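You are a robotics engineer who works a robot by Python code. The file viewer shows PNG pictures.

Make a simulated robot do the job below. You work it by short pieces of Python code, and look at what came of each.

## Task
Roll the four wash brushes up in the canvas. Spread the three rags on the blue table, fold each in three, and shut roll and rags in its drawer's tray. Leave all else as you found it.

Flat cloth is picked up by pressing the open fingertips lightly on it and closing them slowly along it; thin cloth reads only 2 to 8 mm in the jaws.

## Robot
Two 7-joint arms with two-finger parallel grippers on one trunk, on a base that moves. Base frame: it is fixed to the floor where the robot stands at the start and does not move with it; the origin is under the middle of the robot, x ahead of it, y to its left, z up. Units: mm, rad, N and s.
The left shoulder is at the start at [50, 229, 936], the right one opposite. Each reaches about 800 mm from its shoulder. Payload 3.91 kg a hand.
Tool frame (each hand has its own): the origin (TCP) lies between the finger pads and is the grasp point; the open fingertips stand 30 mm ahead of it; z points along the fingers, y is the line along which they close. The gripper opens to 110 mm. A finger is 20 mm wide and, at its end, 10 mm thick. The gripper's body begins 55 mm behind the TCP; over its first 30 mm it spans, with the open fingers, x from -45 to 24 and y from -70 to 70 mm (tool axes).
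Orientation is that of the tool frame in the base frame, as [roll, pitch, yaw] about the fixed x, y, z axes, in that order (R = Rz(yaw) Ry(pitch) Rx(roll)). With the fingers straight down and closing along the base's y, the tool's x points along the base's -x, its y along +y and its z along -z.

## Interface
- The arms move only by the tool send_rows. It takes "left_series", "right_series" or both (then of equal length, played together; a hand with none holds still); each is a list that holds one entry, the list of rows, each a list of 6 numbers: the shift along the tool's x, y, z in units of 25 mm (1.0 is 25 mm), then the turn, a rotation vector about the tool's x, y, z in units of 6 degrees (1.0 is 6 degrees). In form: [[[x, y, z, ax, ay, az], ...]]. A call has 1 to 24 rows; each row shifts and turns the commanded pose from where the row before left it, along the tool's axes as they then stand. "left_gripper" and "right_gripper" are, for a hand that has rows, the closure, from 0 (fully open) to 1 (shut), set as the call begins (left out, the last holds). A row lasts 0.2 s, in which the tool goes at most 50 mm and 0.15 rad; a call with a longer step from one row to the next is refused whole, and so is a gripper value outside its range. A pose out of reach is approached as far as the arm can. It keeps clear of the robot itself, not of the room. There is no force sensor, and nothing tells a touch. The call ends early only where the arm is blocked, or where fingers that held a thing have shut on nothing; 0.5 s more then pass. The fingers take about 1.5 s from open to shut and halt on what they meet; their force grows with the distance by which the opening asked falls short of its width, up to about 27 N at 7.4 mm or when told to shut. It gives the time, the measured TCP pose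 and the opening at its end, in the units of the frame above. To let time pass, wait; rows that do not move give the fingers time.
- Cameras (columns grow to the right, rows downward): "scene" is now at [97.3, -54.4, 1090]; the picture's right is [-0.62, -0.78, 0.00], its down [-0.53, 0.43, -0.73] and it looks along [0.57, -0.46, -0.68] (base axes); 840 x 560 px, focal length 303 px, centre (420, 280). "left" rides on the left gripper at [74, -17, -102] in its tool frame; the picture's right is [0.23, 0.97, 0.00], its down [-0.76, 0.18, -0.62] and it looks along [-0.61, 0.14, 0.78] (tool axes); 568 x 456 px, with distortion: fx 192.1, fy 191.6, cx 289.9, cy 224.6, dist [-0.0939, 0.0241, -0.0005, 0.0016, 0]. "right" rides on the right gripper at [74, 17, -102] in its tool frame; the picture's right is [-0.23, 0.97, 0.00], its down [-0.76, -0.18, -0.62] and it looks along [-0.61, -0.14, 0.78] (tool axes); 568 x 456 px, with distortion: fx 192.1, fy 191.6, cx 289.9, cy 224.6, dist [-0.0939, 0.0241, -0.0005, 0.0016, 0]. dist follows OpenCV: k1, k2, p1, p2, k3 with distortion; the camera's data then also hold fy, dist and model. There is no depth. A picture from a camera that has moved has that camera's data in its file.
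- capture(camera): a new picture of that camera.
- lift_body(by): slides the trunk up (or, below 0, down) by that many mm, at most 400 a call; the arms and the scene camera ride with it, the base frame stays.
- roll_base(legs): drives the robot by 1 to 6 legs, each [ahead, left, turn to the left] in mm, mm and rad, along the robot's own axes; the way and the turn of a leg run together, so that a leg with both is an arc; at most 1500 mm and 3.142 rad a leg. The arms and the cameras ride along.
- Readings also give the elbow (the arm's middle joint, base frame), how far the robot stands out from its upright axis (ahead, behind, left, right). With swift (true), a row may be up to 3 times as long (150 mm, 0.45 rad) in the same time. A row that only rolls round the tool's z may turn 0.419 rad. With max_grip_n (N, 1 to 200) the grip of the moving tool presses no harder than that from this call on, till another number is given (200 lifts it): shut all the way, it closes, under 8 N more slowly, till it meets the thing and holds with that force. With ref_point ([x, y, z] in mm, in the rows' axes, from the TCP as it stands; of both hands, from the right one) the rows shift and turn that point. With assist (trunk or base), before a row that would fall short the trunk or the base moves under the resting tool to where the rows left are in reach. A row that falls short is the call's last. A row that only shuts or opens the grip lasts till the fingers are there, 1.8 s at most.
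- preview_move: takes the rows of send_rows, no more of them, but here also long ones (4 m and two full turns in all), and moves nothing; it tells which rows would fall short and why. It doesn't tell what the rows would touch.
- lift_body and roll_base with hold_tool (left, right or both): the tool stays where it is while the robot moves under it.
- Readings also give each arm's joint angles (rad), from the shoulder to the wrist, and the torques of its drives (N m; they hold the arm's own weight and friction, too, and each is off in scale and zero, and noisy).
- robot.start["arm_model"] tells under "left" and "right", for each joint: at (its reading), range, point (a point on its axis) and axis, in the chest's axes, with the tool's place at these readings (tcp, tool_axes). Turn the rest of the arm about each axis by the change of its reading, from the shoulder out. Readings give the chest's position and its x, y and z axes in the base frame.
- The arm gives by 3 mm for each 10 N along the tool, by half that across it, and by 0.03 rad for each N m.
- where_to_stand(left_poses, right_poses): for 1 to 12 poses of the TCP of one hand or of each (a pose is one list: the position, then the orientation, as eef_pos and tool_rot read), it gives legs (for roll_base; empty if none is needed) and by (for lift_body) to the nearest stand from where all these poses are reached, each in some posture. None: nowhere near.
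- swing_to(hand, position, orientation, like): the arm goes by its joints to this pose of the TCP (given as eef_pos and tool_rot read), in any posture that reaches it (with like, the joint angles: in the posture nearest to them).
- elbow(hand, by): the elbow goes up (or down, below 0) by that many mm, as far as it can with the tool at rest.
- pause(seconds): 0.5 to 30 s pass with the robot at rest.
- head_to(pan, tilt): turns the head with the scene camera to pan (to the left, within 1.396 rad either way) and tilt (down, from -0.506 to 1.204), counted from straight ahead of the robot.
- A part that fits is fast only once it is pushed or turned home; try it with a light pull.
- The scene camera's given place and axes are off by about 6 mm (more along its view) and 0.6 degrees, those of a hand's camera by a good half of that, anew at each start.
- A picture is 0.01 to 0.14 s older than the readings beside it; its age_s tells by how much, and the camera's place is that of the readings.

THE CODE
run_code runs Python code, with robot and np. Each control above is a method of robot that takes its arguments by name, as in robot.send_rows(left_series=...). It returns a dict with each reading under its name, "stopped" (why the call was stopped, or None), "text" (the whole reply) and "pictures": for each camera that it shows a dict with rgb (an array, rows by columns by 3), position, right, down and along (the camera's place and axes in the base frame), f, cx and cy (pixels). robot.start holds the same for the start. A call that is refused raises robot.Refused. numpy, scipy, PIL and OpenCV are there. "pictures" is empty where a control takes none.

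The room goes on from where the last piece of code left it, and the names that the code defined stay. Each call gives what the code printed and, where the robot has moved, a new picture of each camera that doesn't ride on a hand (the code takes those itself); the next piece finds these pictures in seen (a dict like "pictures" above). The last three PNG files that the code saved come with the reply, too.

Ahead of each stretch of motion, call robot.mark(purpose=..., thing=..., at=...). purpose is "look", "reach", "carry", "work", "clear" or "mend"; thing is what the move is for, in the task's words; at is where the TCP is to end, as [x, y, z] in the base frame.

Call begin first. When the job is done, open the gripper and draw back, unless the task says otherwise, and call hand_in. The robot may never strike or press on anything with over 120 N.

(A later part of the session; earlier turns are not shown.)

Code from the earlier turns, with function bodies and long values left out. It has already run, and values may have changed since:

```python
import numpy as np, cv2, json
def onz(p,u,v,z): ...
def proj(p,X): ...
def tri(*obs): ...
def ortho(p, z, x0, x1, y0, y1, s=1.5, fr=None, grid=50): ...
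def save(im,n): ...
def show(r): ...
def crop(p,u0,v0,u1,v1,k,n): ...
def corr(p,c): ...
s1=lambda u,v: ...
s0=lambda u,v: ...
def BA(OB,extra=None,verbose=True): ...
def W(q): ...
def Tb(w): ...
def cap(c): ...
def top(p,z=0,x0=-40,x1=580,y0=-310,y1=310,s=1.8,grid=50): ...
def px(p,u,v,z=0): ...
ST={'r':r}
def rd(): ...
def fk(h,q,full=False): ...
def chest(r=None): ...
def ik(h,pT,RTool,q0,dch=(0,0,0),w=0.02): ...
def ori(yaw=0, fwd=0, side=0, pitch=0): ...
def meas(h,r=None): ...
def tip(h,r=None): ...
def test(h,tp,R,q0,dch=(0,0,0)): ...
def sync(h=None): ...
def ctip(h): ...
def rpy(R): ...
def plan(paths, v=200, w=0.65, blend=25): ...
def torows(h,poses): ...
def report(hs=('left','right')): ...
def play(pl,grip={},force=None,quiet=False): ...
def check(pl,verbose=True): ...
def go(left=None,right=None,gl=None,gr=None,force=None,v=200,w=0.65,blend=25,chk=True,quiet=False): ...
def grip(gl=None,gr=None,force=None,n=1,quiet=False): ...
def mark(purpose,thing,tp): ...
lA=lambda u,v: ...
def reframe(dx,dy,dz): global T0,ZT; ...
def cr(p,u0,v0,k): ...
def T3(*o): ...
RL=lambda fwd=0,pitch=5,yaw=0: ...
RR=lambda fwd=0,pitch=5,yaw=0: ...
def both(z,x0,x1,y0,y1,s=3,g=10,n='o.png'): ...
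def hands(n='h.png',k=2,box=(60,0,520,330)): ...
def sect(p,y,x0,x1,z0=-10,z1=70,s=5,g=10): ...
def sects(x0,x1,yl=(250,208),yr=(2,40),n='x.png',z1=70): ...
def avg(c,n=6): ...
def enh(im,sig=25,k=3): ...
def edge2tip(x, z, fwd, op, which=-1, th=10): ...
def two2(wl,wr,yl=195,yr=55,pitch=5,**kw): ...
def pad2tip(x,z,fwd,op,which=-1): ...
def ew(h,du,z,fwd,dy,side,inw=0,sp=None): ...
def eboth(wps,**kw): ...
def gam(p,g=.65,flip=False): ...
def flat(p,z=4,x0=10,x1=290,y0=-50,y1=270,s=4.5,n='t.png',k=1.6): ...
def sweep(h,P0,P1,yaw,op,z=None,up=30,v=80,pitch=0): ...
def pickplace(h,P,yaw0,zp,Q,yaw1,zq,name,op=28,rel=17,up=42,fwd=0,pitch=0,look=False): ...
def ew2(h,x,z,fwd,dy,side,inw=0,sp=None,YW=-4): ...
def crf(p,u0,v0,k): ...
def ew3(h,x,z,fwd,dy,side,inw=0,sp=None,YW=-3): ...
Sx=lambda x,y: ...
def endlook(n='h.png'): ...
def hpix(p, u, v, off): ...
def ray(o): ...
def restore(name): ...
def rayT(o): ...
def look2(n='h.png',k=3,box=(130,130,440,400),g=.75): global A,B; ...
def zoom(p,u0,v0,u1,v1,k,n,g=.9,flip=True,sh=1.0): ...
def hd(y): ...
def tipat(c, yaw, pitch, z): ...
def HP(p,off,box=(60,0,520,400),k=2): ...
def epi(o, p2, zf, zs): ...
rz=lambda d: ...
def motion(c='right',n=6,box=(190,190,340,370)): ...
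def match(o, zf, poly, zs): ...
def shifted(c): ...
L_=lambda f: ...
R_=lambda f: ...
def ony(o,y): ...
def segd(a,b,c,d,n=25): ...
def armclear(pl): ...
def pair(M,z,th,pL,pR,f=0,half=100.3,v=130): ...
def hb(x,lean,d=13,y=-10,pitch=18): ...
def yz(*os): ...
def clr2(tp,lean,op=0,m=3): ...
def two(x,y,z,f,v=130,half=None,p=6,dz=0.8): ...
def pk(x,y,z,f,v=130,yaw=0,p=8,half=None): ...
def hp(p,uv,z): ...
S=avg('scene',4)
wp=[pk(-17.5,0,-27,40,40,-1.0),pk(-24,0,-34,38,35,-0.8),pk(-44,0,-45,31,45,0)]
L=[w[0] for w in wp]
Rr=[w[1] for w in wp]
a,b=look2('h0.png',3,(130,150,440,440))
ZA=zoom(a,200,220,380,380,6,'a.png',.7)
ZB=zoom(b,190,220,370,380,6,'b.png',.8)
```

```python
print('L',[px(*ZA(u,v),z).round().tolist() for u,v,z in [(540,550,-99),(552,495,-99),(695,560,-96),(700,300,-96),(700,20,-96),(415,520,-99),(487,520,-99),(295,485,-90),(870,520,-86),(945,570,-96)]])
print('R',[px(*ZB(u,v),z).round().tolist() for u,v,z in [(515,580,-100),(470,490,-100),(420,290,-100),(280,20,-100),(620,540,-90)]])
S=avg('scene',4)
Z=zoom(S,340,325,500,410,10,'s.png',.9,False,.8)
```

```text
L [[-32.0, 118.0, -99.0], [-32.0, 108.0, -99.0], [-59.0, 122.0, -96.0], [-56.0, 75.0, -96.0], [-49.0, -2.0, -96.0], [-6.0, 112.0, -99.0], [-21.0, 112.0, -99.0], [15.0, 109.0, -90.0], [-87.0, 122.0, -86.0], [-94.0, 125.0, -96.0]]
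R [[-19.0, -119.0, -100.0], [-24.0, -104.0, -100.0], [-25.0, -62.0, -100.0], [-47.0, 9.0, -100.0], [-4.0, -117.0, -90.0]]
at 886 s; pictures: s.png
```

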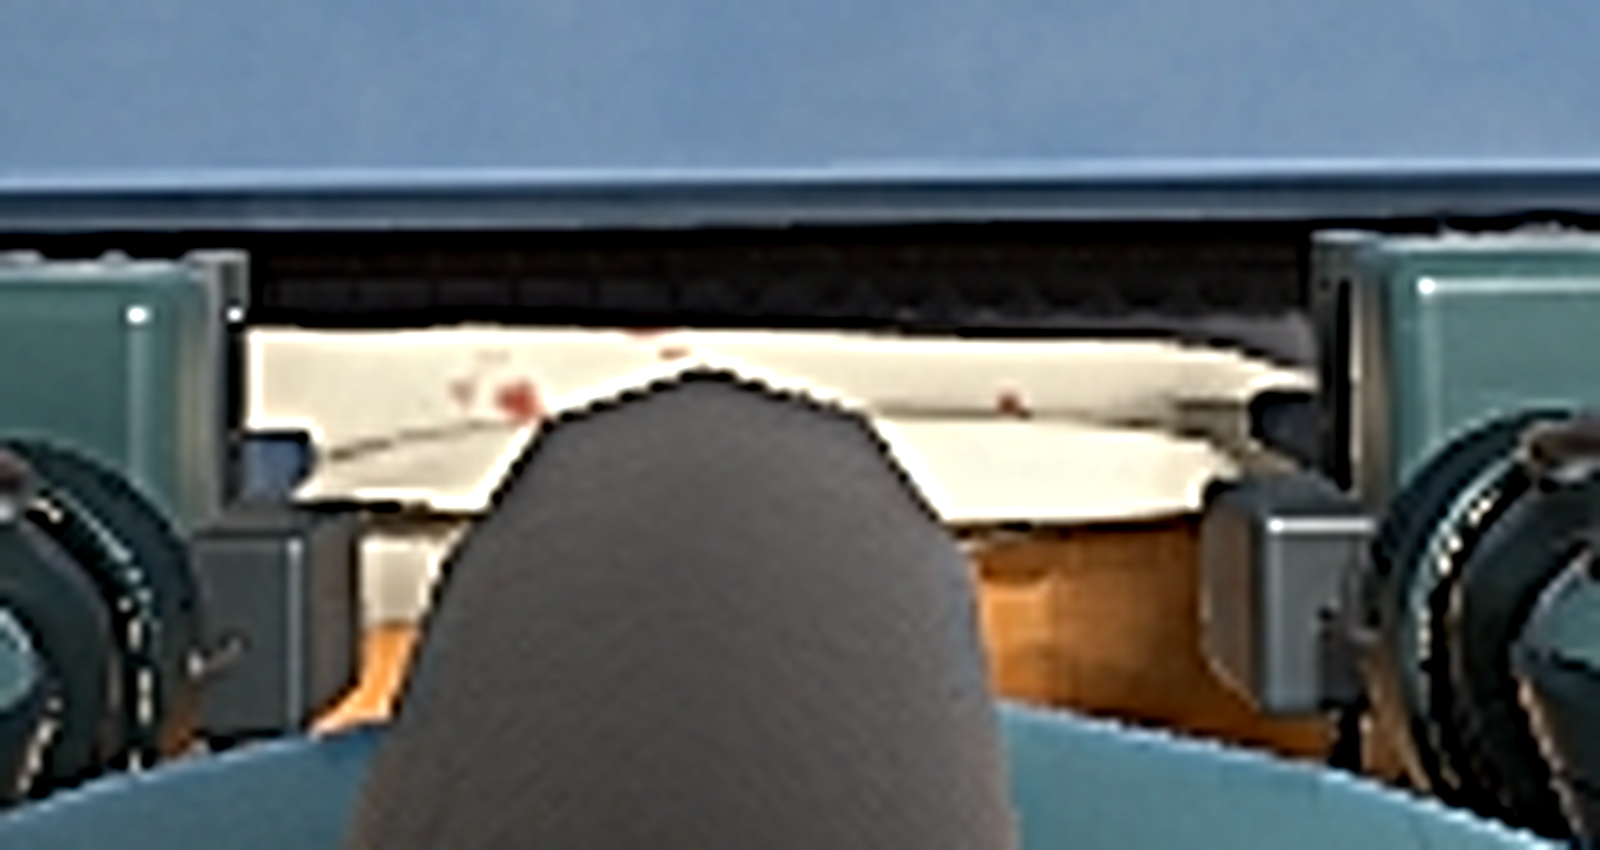

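```python
for x,z,l in [(-72,-55,22),(-100,-66,14),(-110,-75,10),(-110,-75,14)]: print(x,z,l,clr2((x,z),l,18))
wp=[pk(-70,0,-55,22,50,2),pk(-93,0,-66,14,45,4.2)]
L=[w[0] for w in wp];Rr=[w[1] for w in wp]
print([x[0].round(1) for x in L],[x[0].round(1) for x in Rr])
pl=plan({'left':L,'right':Rr},blend=8);check(pl)
mark('carry','cream rag',L[-1][0])
go(left=L,right=Rr,blend=8)
a,b=look2('h0.png',3,(130,150,440,440))
ZA=zoom(a,180,220,360,380,6,'a.png',.7)
ZB=zoom(b,210,220,390,380,6,'b.png',.8)
```

```text
-72 -55 22 [56. 24. 50. 58.]
-100 -66 14 [60. 26. 29. 32.]
-110 -75 10 [58. 24. 19. 21.]
-110 -75 14 [66. 19. 17. 19.]
[array([-73.5,  99.1, -55. ]), array([-100.3,   98.9,  -66. ])] [array([-66.5, -99.1, -54.2]), array([-85.7, -98.9, -65.2])]
check left rows 7 worst 0.0 qend [ 1.02  0.64 -2.05  2.12  0.42 -1.13  0.36] q4min 2.12
check right rows 7 worst 0.0 qend [ 1.09  0.64 -2.07  2.08  0.5  -1.07  0.18] q4min 2.08
  left tip [-101.6   98.3  -65.4] dev [-1.3 -0.5  0.6] ang 0.3 open 2.6 q [ 1.03  0.64 -2.05  2.12  0.42 -1.14  0.37]
  right tip [-86.1 -98.9 -63.9] dev [-0.3 -0.1  1.3] ang 0.2 open 10.7 q [ 1.1   0.63 -2.08  2.09  0.5  -1.07  0.18]
at 888 s; pictures: scene, h0.png, a.png, b.png
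```

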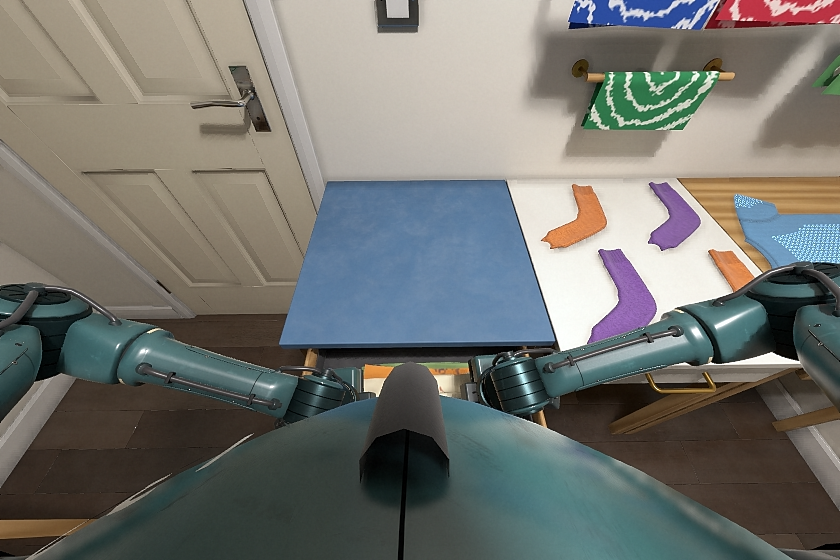

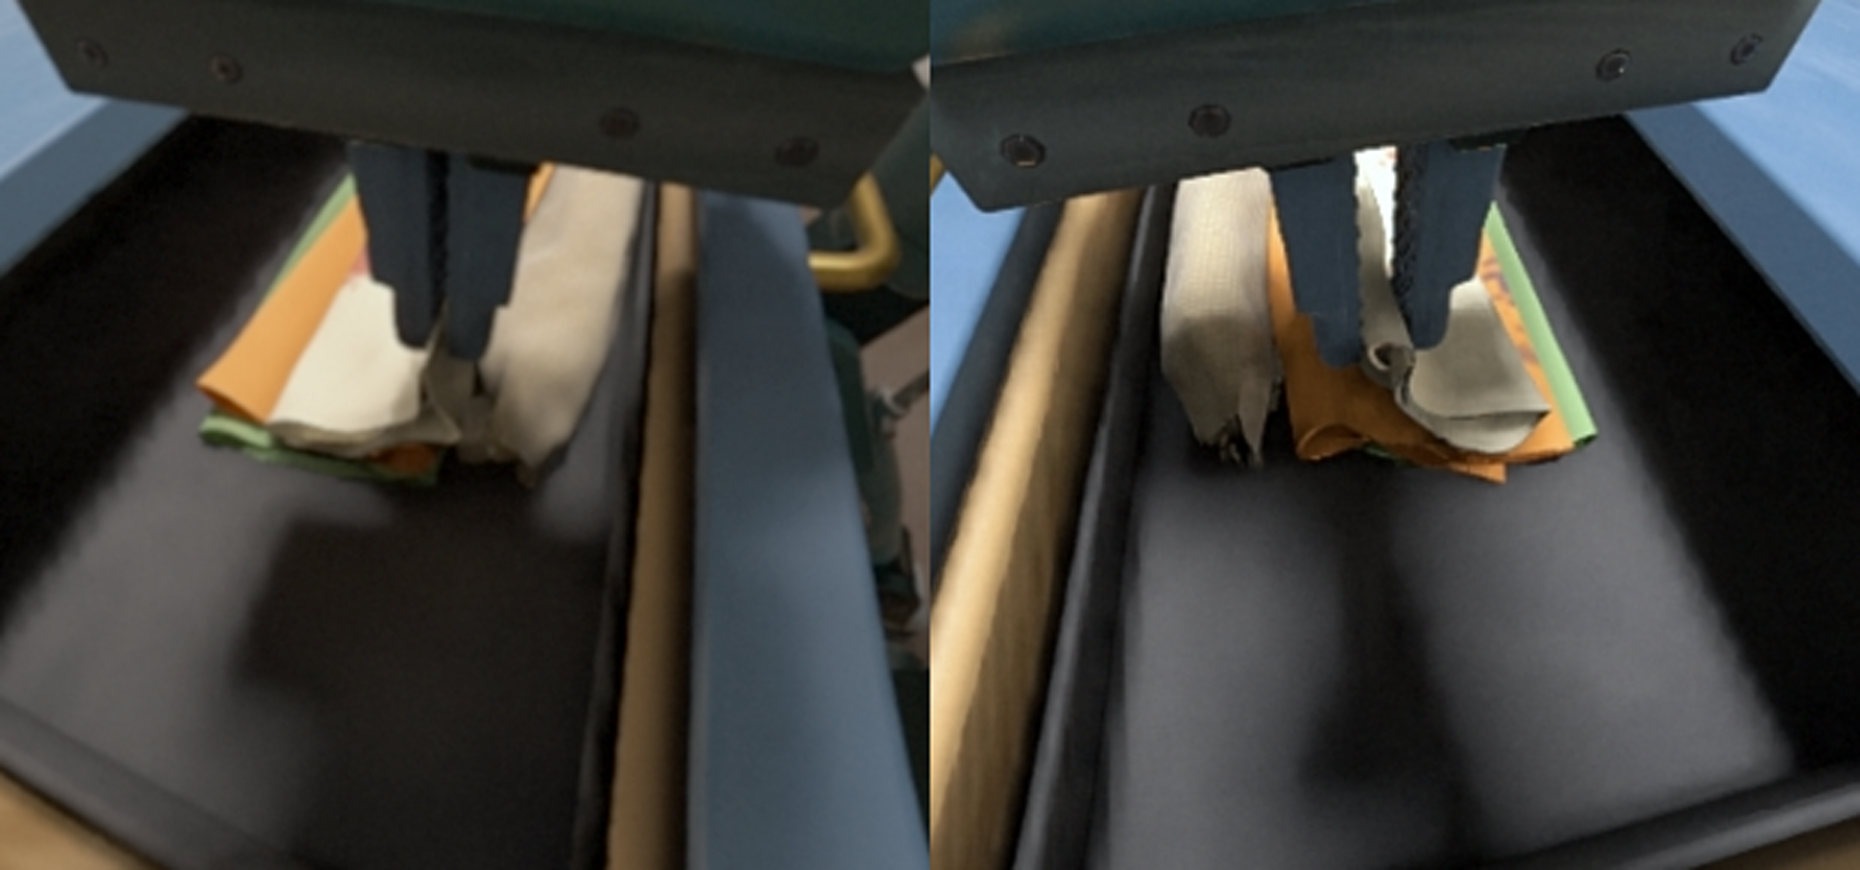

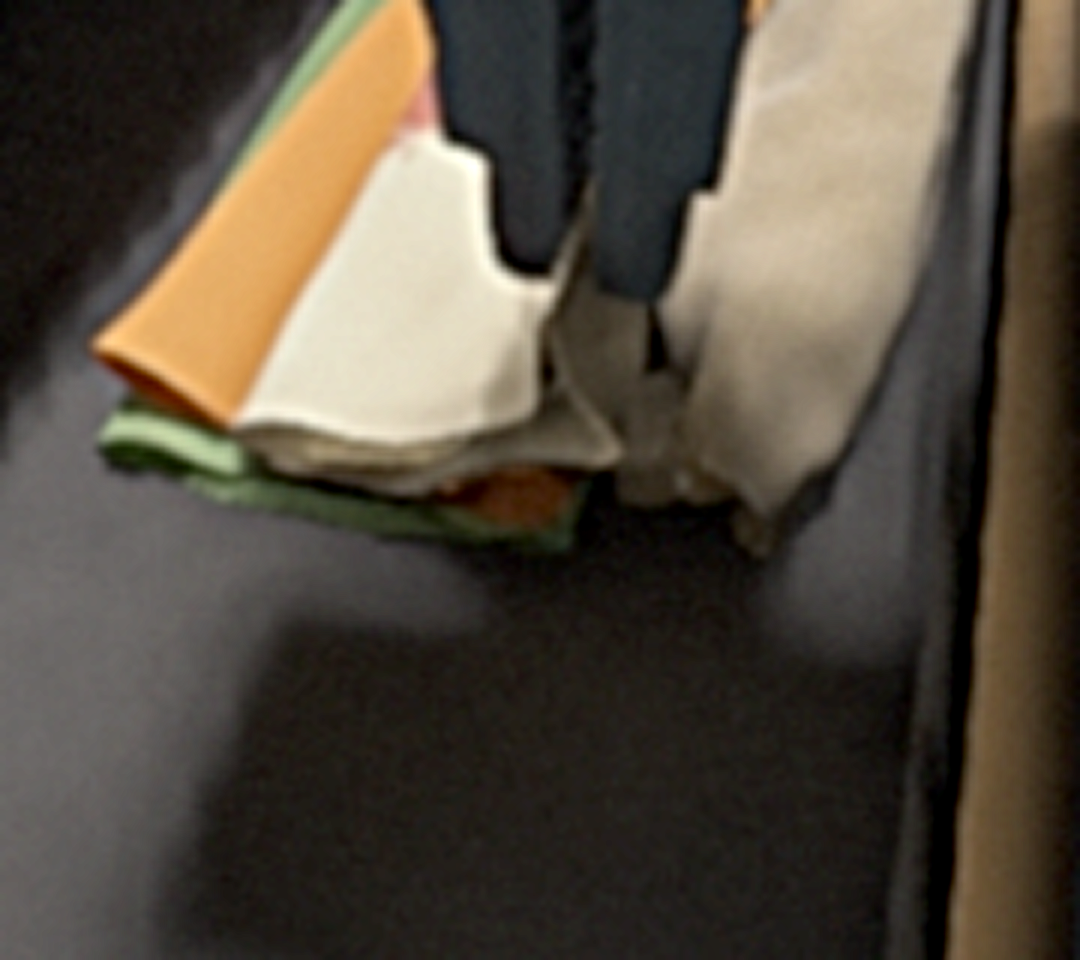

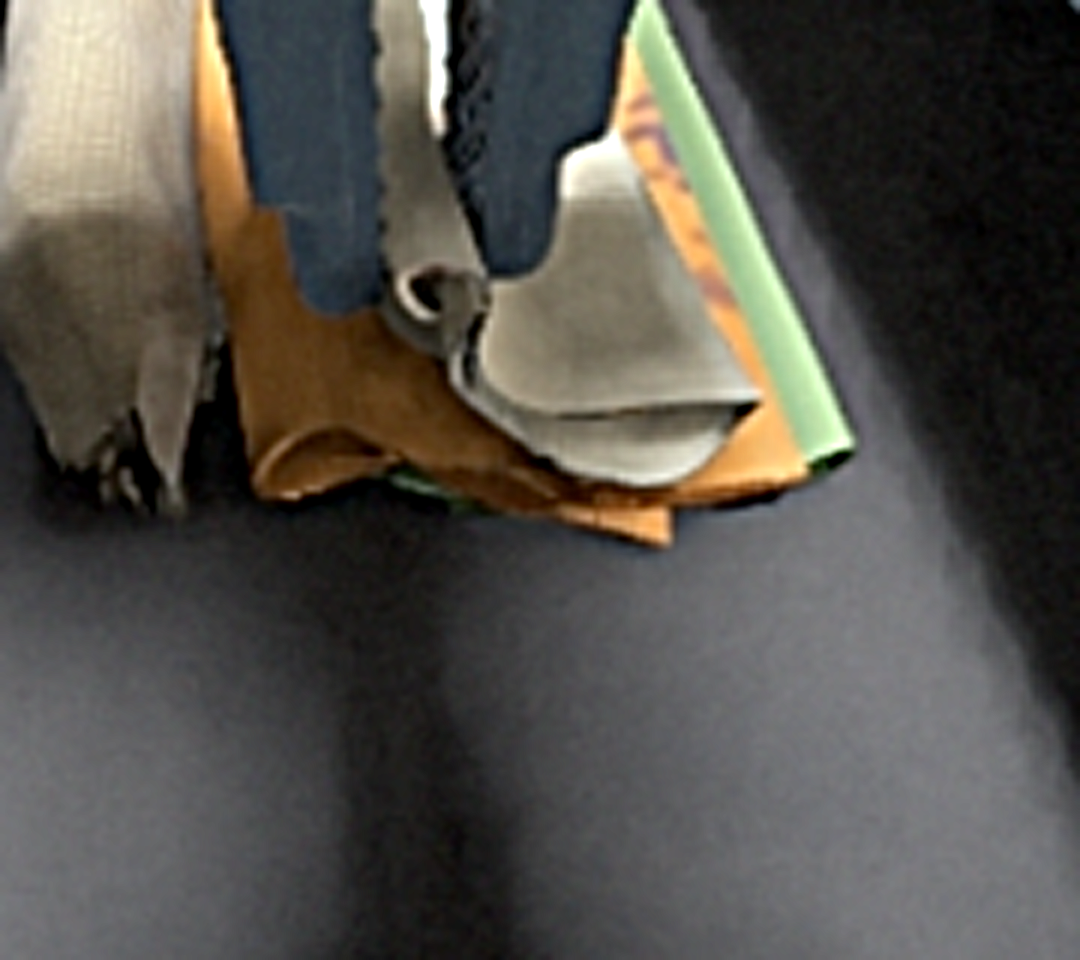

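```python
report()
print('L',[px(*ZA(u,v),z).round().tolist() for u,v,z in [(240,428,-90),(400,150,-90),(270,465,-96),(620,460,-85),(530,410,-80),(95,350,-92)]])
print('L y118',[ony(ZA(u,v),118).tolist() for u,v in [(240,428),(400,445),(530,410),(620,460),(560,370),(420,490)]])
print('R',[px(*ZB(u,v),z).round().tolist() for u,v,z in [(760,400,-90),(625,135,-90),(690,470,-98),(855,445,-108),(260,490,-100)]])
print('R y-118',[ony(ZB(u,v),-118).tolist() for u,v in [(760,400),(560,415),(470,370),(430,265),(640,485),(520,440)]])
```

```text
left tip [-101.6   98.3  -65.4] dev [-1.3 -0.5  0.6] ang 0.3 open 2.6 q [ 1.03  0.64 -2.05  2.12  0.42 -1.14  0.37]
  right tip [-86.1 -98.9 -63.9] dev [-0.3 -0.1  1.3] ang 0.2 open 10.7 q [ 1.1   0.63 -2.08  2.09  0.5  -1.07  0.18]
L [[-47.0, 125.0, -90.0], [-47.0, 65.0, -90.0], [-51.0, 127.0, -96.0], [-108.0, 122.0, -85.0], [-96.0, 120.0, -80.0], [-10.0, 116.0, -92.0]]
L y118 [[-36.0, 118.0, -105.0], [-68.0, 118.0, -100.0], [-94.0, 118.0, -83.0], [-105.0, 118.0, -93.0], [-101.0, 118.0, -72.0], [-67.0, 118.0, -114.0]]
R [[-24.0, -111.0, -90.0], [-30.0, -53.0, -90.0], [-36.0, -117.0, -98.0], [4.0, -110.0, -108.0], [-102.0, -117.0, -100.0]]
R y-118 [[-33.0, -118.0, -77.0], [-64.0, -118.0, -79.0], [-79.0, -118.0, -68.0], [-90.0, -118.0, -46.0], [-43.0, -118.0, -101.0], [-67.0, -118.0, -86.0]]
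at 888 s; pictures: none, as the robot has not moved
```

```python
l,r_=pk(-104,0,-75.5,14,30,4.6)
r_=(r_[0]+[0,0,-3],r_[1],r_[2])
print(l[0],r_[0],clr2((l[0][0],l[0][2]),14,18))
mark('carry','cream rag',l[0])
go(left=[l],right=[r_])
a,b=look2('h0.png',5,(190,200,390,340))
```

```text
[-111.95   98.83  -75.5 ] [-96.05 -98.83 -77.7 ] [67. 19. 15. 17.]
  left tip [-112.8   98.4  -74.6] dev [-0.8 -0.4  0.9] ang 0.3 open 2.6 q [ 0.99  0.64 -2.06  2.12  0.37 -1.14  0.4 ]
  right tip [-96.7 -98.9 -76.8] dev [-0.7 -0.   0.9] ang 0.2 open 10.7 q [ 1.06  0.63 -2.09  2.07  0.45 -1.07  0.21]
at 890 s; pictures: scene, h0.png
```

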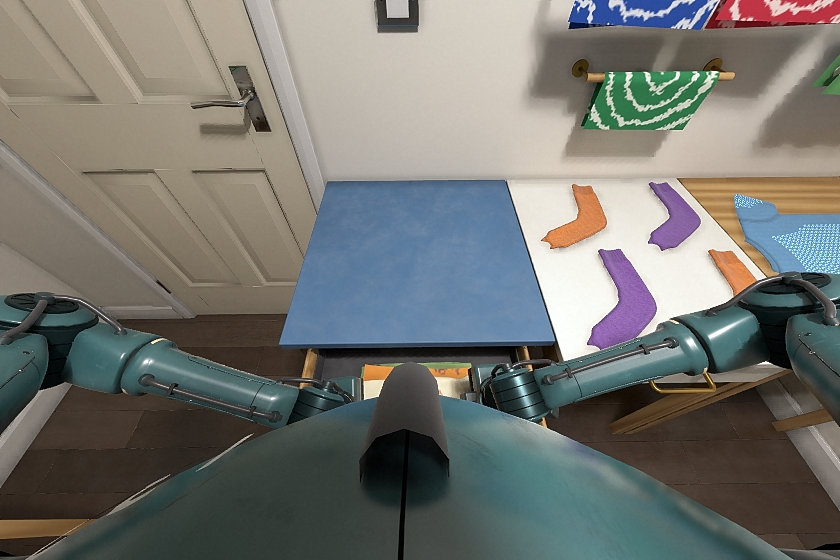

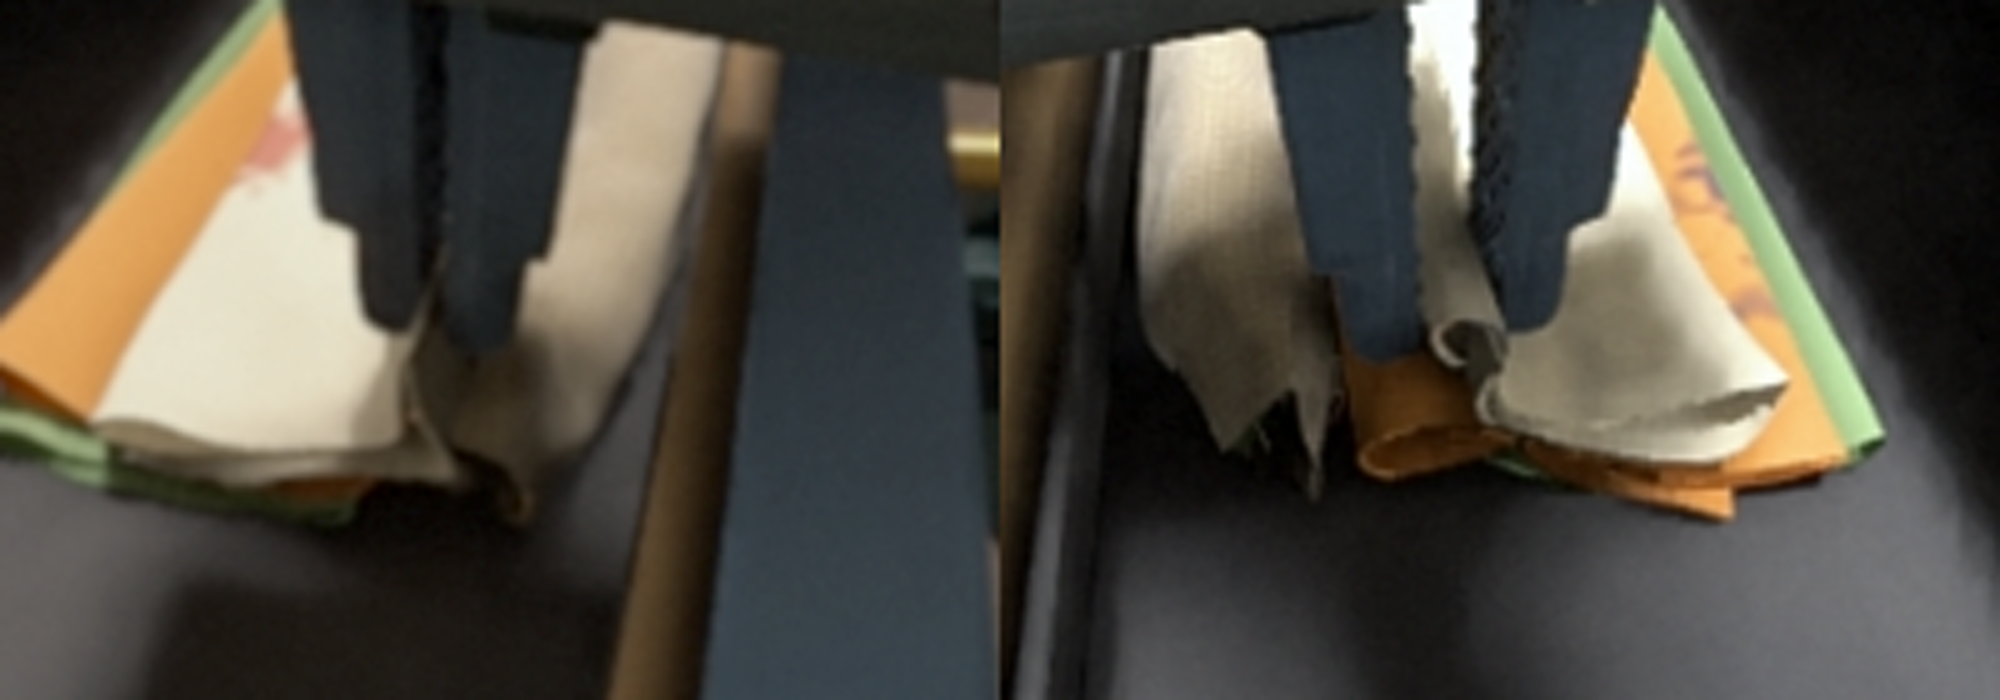

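```python
l,r_=pk(-116,0,-10,10,90,3)
mark('clear','cream rag',l[0])
grip(16,23)
l1,r1=pk(-112,0,-62,13,35,4.6)
go(left=[l1,l],right=[r1,r_],blend=6)
a,b=look2('h0.png',3,(130,150,440,440))
ZA=zoom(a,190,200,370,360,6,'a.png',.7)
ZB=zoom(b,200,200,380,360,6,'b.png',.8)
```

```text
left tip [-112.8   98.4  -74.7] dev [-0.9 -0.5  0.8] ang 0.3 open 15.5 q [ 0.99  0.64 -2.06  2.12  0.36 -1.14  0.4 ]
  right tip [-96.5 -98.8 -76.6] dev [-0.5  0.   1.1] ang 0.2 open 22.9 q [ 1.06  0.63 -2.09  2.07  0.45 -1.07  0.21]
  left tip [-121.6   99.3   -9.3] dev [-0.4  0.3  0.7] ang 0.2 open 15.5 q [ 1.13  0.69 -2.02  2.3   0.58 -1.23  0.34]
  right tip [-111.7  -99.4   -7.7] dev [-0.9 -0.4  1.5] ang 0.2 open 22.9 q [ 1.2   0.68 -2.04  2.28  0.65 -1.18  0.21]
at 892 s; pictures: scene, h0.png, a.png, b.png
```

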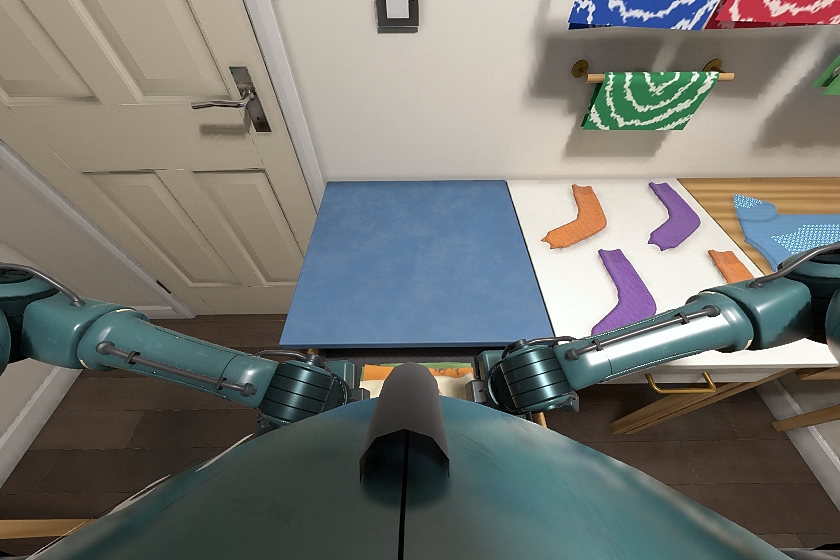

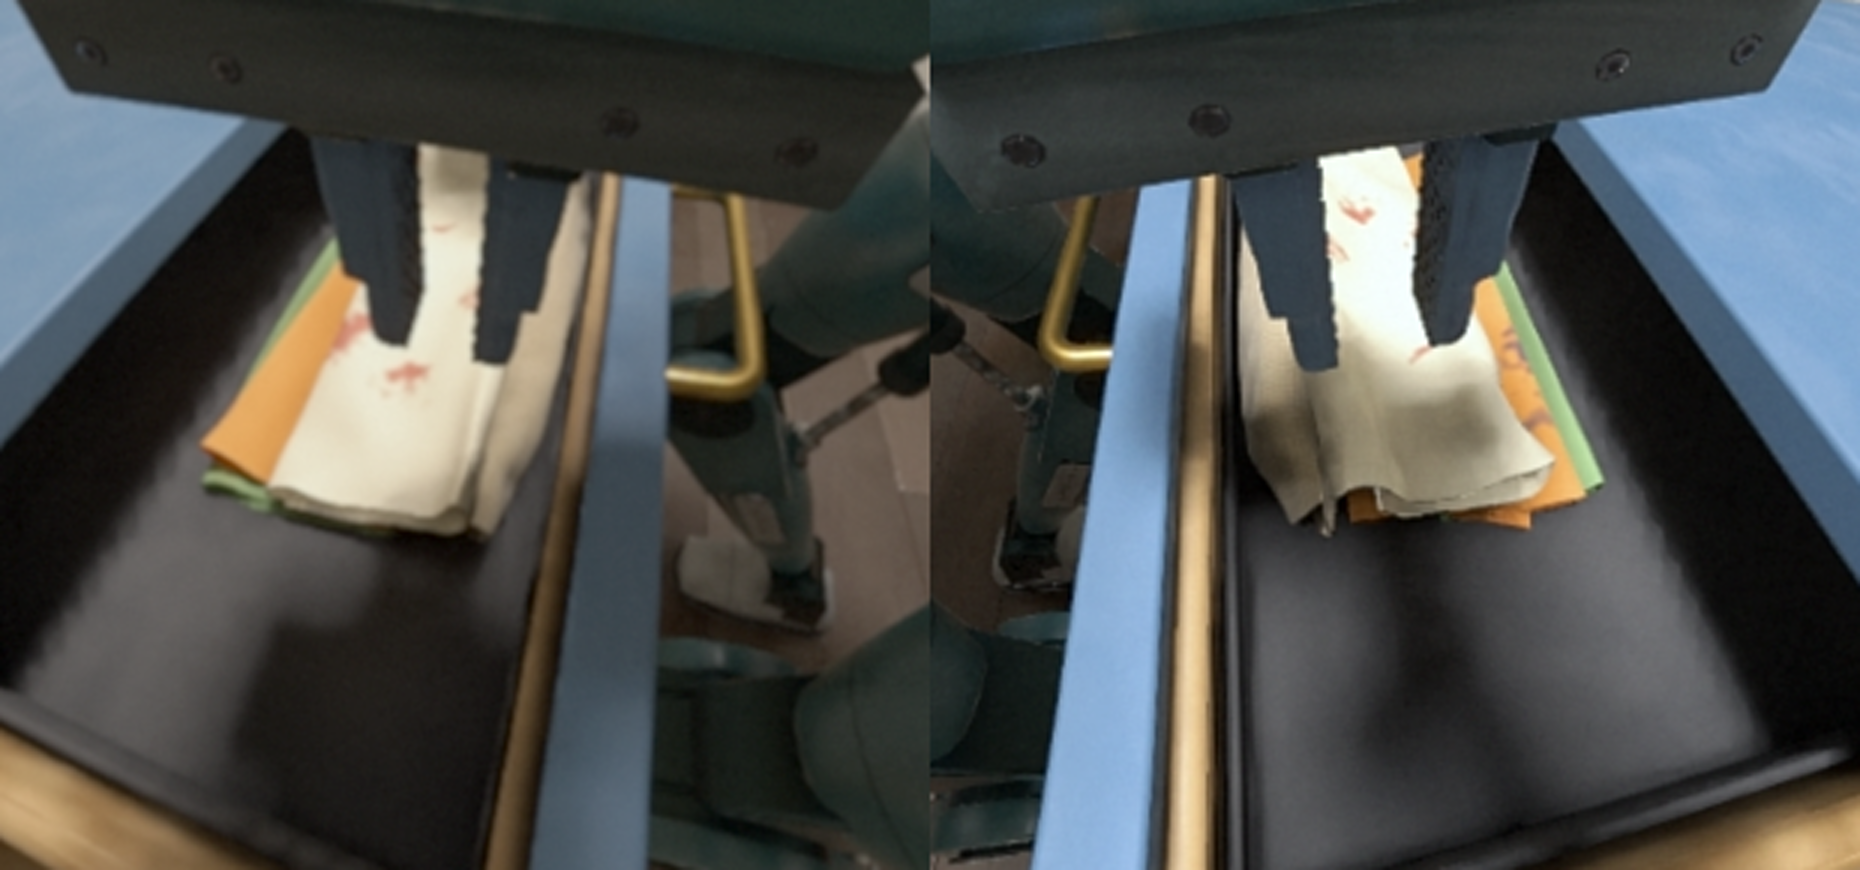

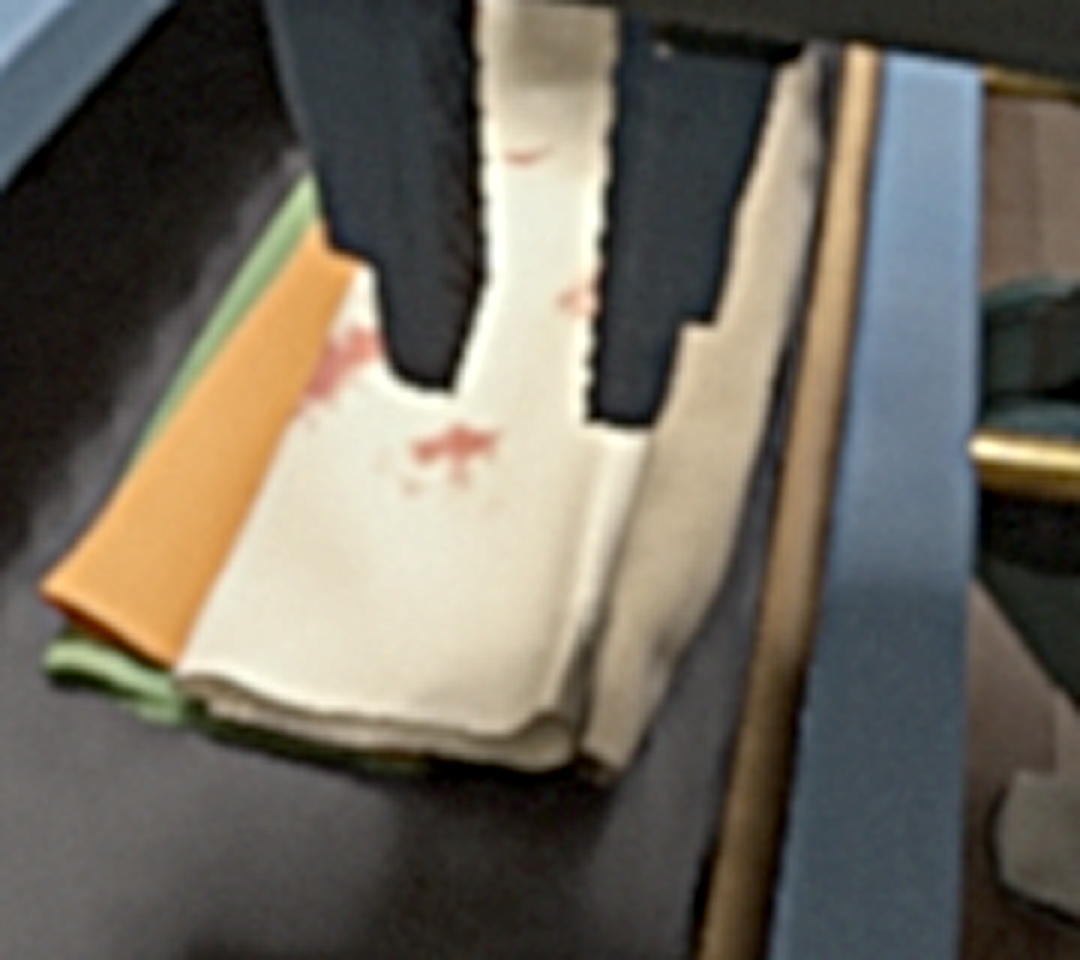

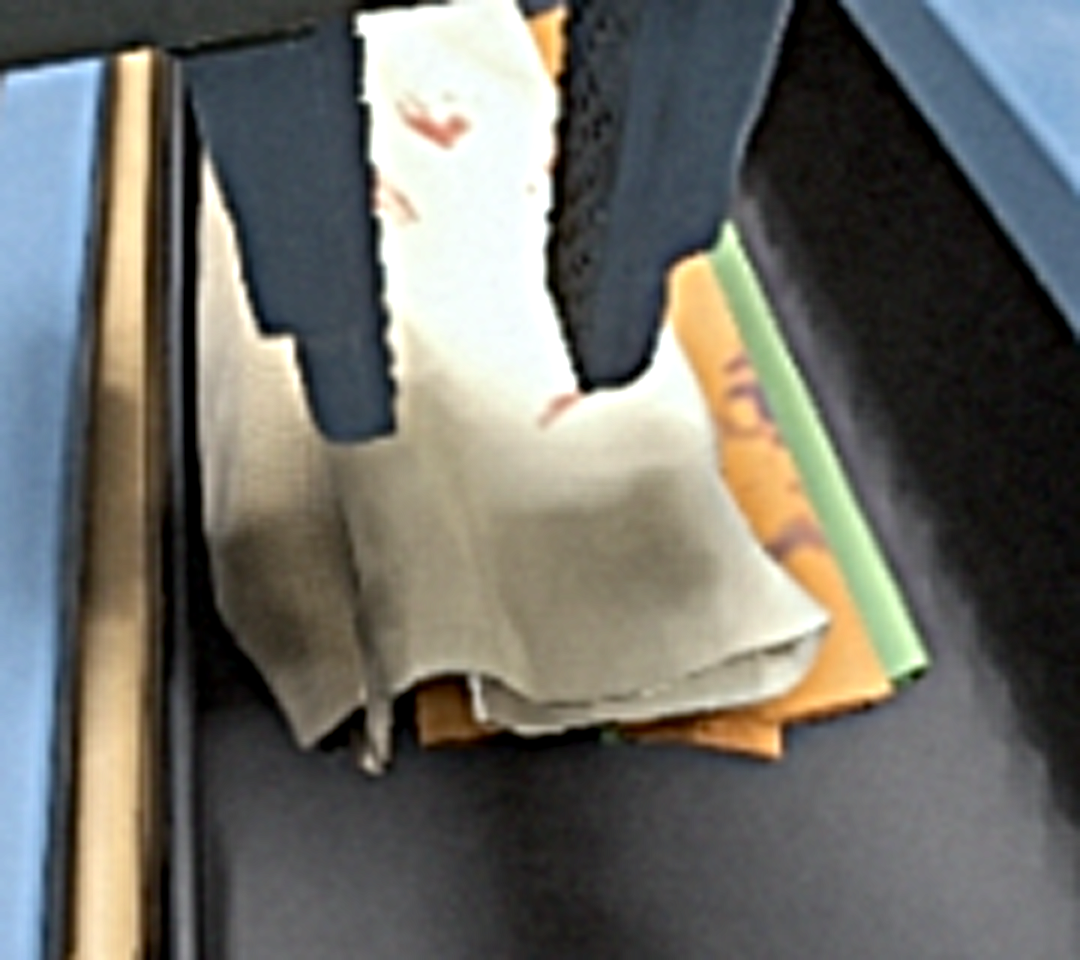

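```python
for p,q in [((530,155),(560,408)),((460,445),(440,125)),((580,300),(392,200))]:
    print(T3(ZA(*p),ZB(*q)))
print('L',[px(*ZA(u,v),z).round().tolist() for u,v,z in [(178,678,-92),(580,720,-80),(640,450,-80)]])
print('R',[px(*ZB(u,v),z).round().tolist() for u,v,z in [(828,625,-90),(385,700,-84),(345,470,-84)]])
c,A_=chest();print('chest',Tb(c).round(1),ST['r']['stands out'],ST['r']['robot x, y, heading'])
for x,l in [(-223,12),(-150,25),(-80,42),(-23,52)]:
    t,R=hb(x,l);print(x,l,t.round(1))
```

```text
(array([-66. , -44.1, -99.3]), [0.9, 0.9])
(array([-77.9,  56.9, -99.2]), [1.4, 1.4])
(array([-97.5,  17.2, -90.7]), [0.7, 0.7])
L [[-46.0, 125.0, -92.0], [-125.0, 120.0, -80.0], [-124.0, 65.0, -80.0]]
R [[-27.0, -107.0, -90.0], [-116.0, -113.0, -84.0], [-118.0, -67.0, -84.0]]
chest [-385.4    2.9  407.8] [350.0, 300.0, 480.0, 480.0] [105.7, -217.5, -0.329]
-223 12 [-220.3  -10.   -87.7]
-150 25 [-144.5  -10.   -86.8]
-80 42 [-71.3 -10.  -84.7]
-23 52 [-12.8 -10.  -83. ]
at 892 s; pictures: none, as the robot has not moved
```

```python
th,Rh=hb(-223,12)
STEP=75
pre=th+[-np.sin(np.radians(12))*20+STEP,-6,88]
L=[((-108,150,60),RL(12,8,0),160),((-80,215,120),RL(15,8,0),160)]
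Rr=[((-125,-60,8),RR(11,13),160),(pre,Rh,160)]
pl=plan({'left':L,'right':Rr});check(pl);print(armclear(pl).min(0),pre)
for h in pl: print(h,robot.preview_move(**{h+'_series':[torows(h,pl[h])]})['text'][:200])
```

```text
check left rows 6 worst 8.8 qend [ 0.49  1.19 -0.78  2.51  1.02 -1.46 -0.44] q4min 2.38
check right rows 6 worst 0.0 qend [ 1.05  0.51 -1.99  2.3   0.46 -1.22  0.41] q4min 2.29
[270. 265. 229. 319. 316.] [-149.46  -16.      0.28]
left left hand would fall short: row 4, 5, 6 (row 4: joint 4 at its end (1 is at the shoulder); short by 20.0 mm and 0.017 rad; the last pose is in reach with the trunk moved by 50.0 mm; with assist the ro
right every row is in reach
at 892 s; pictures: scene
```

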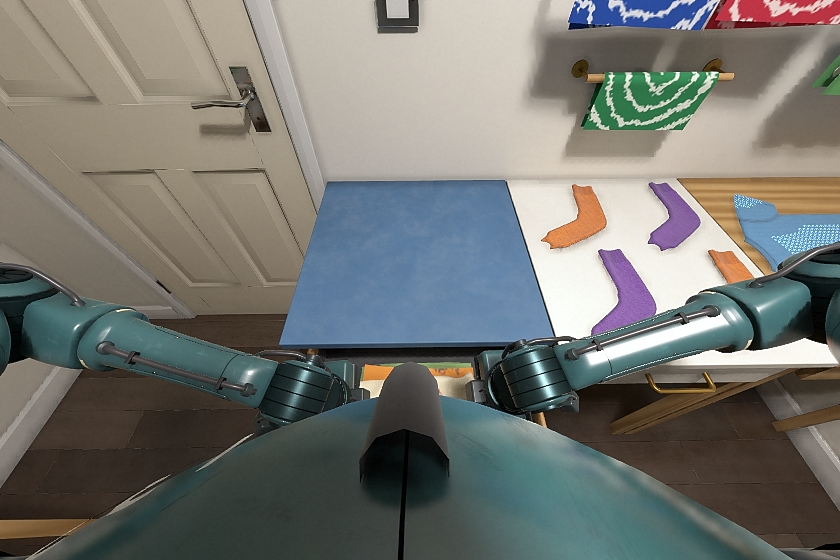

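```python
L=[((-90,140,50),RL(11,8,0),160),((-20,190,95),RL(12,8,0),160)]
pl=plan({'left':L,'right':Rr});ok=check(pl);print(armclear(pl).min(0),pre)
tx=[robot.preview_move(**{h+'_series':[torows(h,pl[h])]})['text'][:200] for h in pl];print(tx)
if ok and all('every row' in t for t in tx):
    mark('reach','drawer handle',pre)
    go(left=L,right=Rr,gr=28)
    mark('reach','drawer handle',pre-[STEP,0,0])
    r=robot.roll_base(legs=[[-STEP,0,0]]);ST['r']=r;print(r['stopped']);sync();report()
    print('chest',Tb(chest()[0]).round(1))
    S=avg('scene',4);Z=zoom(S,280,300,560,460,6,'s.png',.9,False,.8)
    b=avg('right',4);ZB=zoom(b,130,130,440,440,3,'b.png',.8)
```

```text
check left rows 6 worst 0.0 qend [ 1.52  1.06 -1.91  2.3   1.11 -1.12 -0.24] q4min 2.30
check right rows 6 worst 0.0 qend [ 1.05  0.51 -1.99  2.3   0.46 -1.22  0.41] q4min 2.29
[267. 262. 226. 316. 313.] [-149.46  -16.      0.28]
['every row is in reach', 'every row is in reach']
  left tip [-20.4 190.1  95.6] dev [-0.4  0.1  0.6] ang 0.3 open 15.5 q [ 1.54  1.06 -1.92  2.3   1.12 -1.11 -0.24]
  right tip [-150.3  -15.6    1. ] dev [-0.8  0.4  0.8] ang 0.4 open 27.8 q [ 1.04  0.51 -1.98  2.3   0.46 -1.23  0.41]
None
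  left tip [-96.2 191.1  95.7] dev [0. 0. 0.] ang 0.0 open 15.5 q [ 1.53  1.06 -1.92  2.3   1.12 -1.11 -0.24]
  right tip [-224.6  -14.9    1.5] dev [0. 0. 0.] ang 0.0 open 27.8 q [ 1.04  0.51 -1.98  2.3   0.46 -1.23  0.41]
chest [-460.5    3.4  408. ]
at 895 s; pictures: scene, s.png, b.png
```

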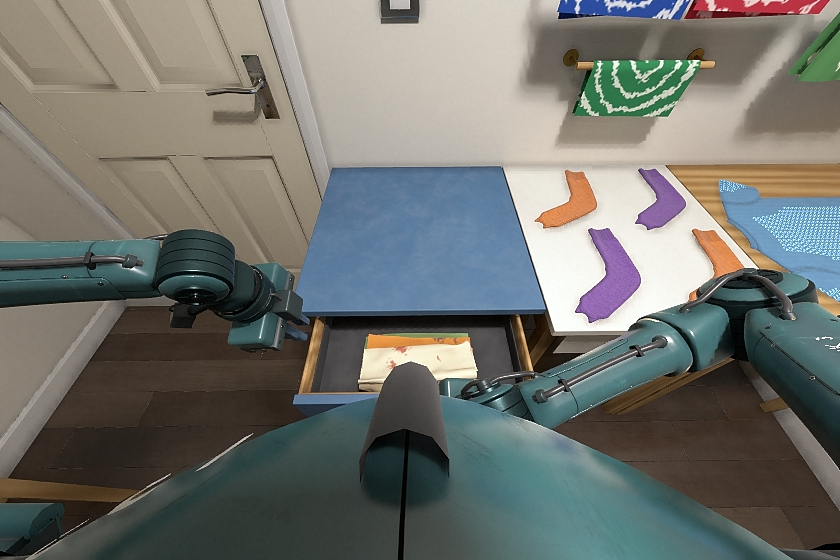

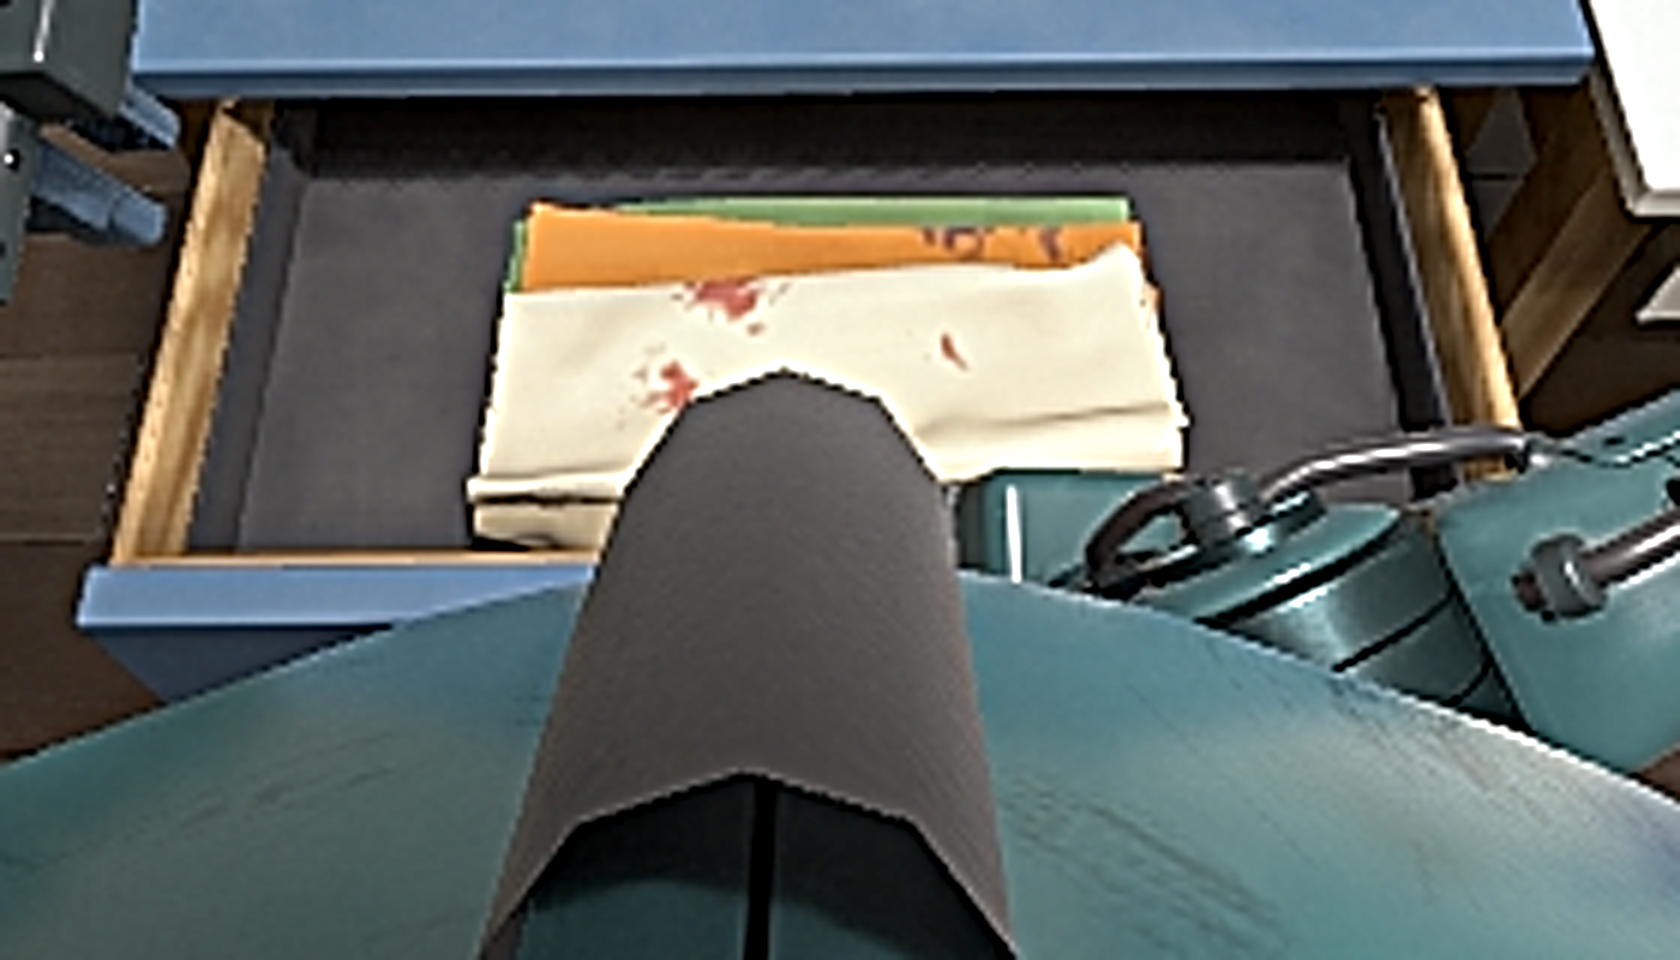

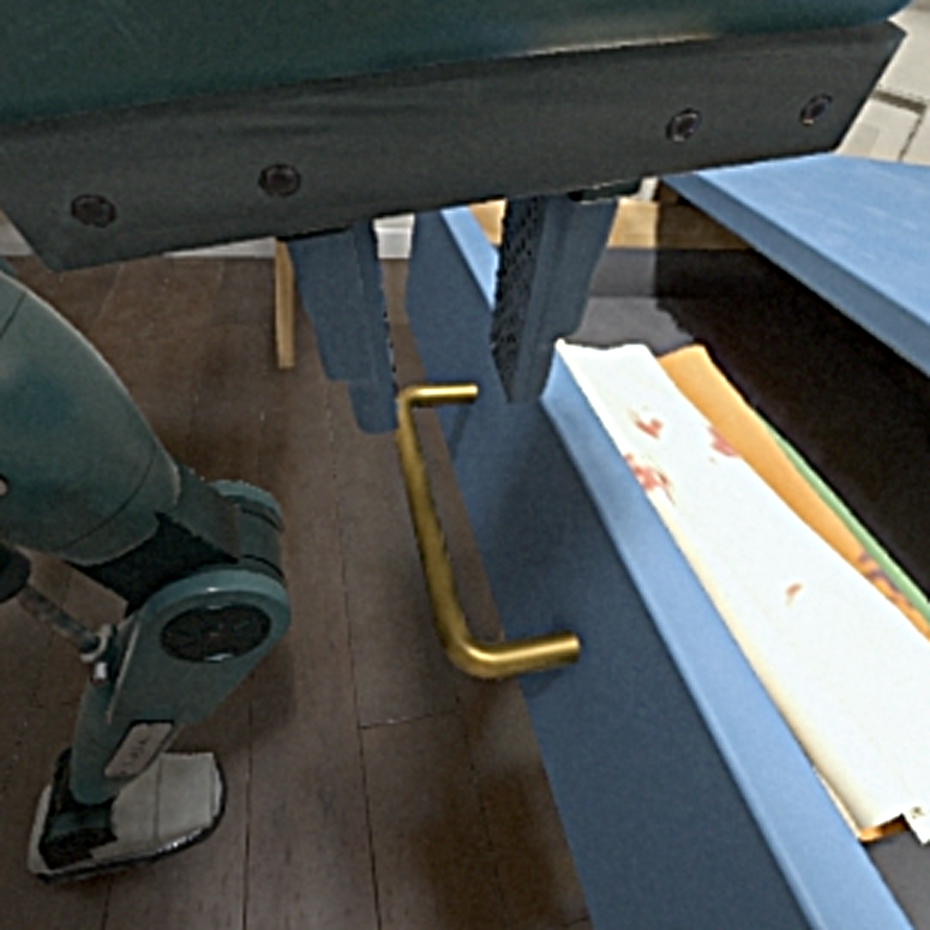

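```python
print([px(*ZB(u,v),-75).round(1).tolist() for u,v in [(405,420),(428,530),(450,630),(575,648),(475,393)]])
print('panel top front edge',[px(*ZB(u,v),-29).round(1).tolist() for u,v in [(541,400),(680,680),(815,925)]])
def tclr(xb,l):
    # clearance of the hand to table top and to the moving panel
    t,R=hb(xb,l);ll=np.radians(l);d=np.array([np.sin(ll),-np.cos(ll)]);n=np.array([np.cos(ll),np.sin(ll)]);tt=t[[0,2]];pts=[]
    for a0,a1,w in ((0,18,15),(18,85,21),(82,152,70),(152,260,48)):
        for s in np.linspace(a0,a1,15):
            for e in np.linspace(-w,w,15): pts.append(tt-d*s*np.cos(np.radians(18))+n*e)
    P=np.array(pts);o=[]
    for x0,x1,z0,z1 in ((0,500,-25,0),(xb+37,xb+54,-135,-29)):
        dx=np.maximum(np.maximum(x0-P[:,0],P[:,0]-x1),0);dz=np.maximum(np.maximum(z0-P[:,1],P[:,1]-z1),0);o.append(np.hypot(dx,dz).min())
    return np.round(o)
for xb,l in [(-223,12),(-160,20),(-100,32),(-60,42),(-23,50),(-23,42),(-23,35)]: print(xb,l,tclr(xb,l))
```

```text
[[-215.2, 51.2, -75.0], [-216.6, -5.0, -75.0], [-217.2, -41.8, -75.0], [-179.8, -53.9, -75.0], [-179.2, 66.5, -75.0]]
panel top front edge [[-178.8, 9.9, -29.0], [-180.7, -84.8, -29.0], [-178.9, -125.6, -29.0]]
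-223 12 [168.  17.]
-160 20 [117.  18.]
-100 32 [77. 17.]
-60 42 [55. 17.]
-23 50 [32. 17.]
-23 42 [25. 17.]
-23 35 [17. 17.]
at 895 s; pictures: none, as the robot has not moved
```

```python
print('edge by right cam',[px(*ZB(u,v),0).round(1).tolist() for u,v in [(672,180),(800,252),(925,330)]],[px(*ZB(u,v),-25).round(1).tolist() for u,v in [(680,195),(800,280),(925,372)]])
print('edge by scene',[px(*Z(u,v),0).round(1).tolist() for u,v in [(135,74),(860,62),(1592,52)]])
print('panel by scene',[px(*Z(u,v),-29).round(1).tolist() for u,v in [(78,627),(300,624),(90,566),(500,562)]])
a=avg('left',4);ZA=zoom(a,60,60,520,456,2,'a.png',.8)
```

```text
edge by right cam [[-32.5, 171.1, 0.0], [-16.6, 74.9, 0.0], [-11.0, 5.7, 0.0]] [[11.8, 213.8, -25.0], [12.3, 90.1, -25.0], [11.8, 7.4, -25.0]]
edge by scene [[-3.8, 241.5, 0.0], [-1.8, -11.1, 0.0], [-0.6, -268.4, 0.0]]
panel by scene [[-181.0, 227.1, -29.0], [-180.9, 160.4, -29.0], [-163.0, 227.9, -29.0], [-163.2, 102.1, -29.0]]
at 895 s; pictures: a.png
```

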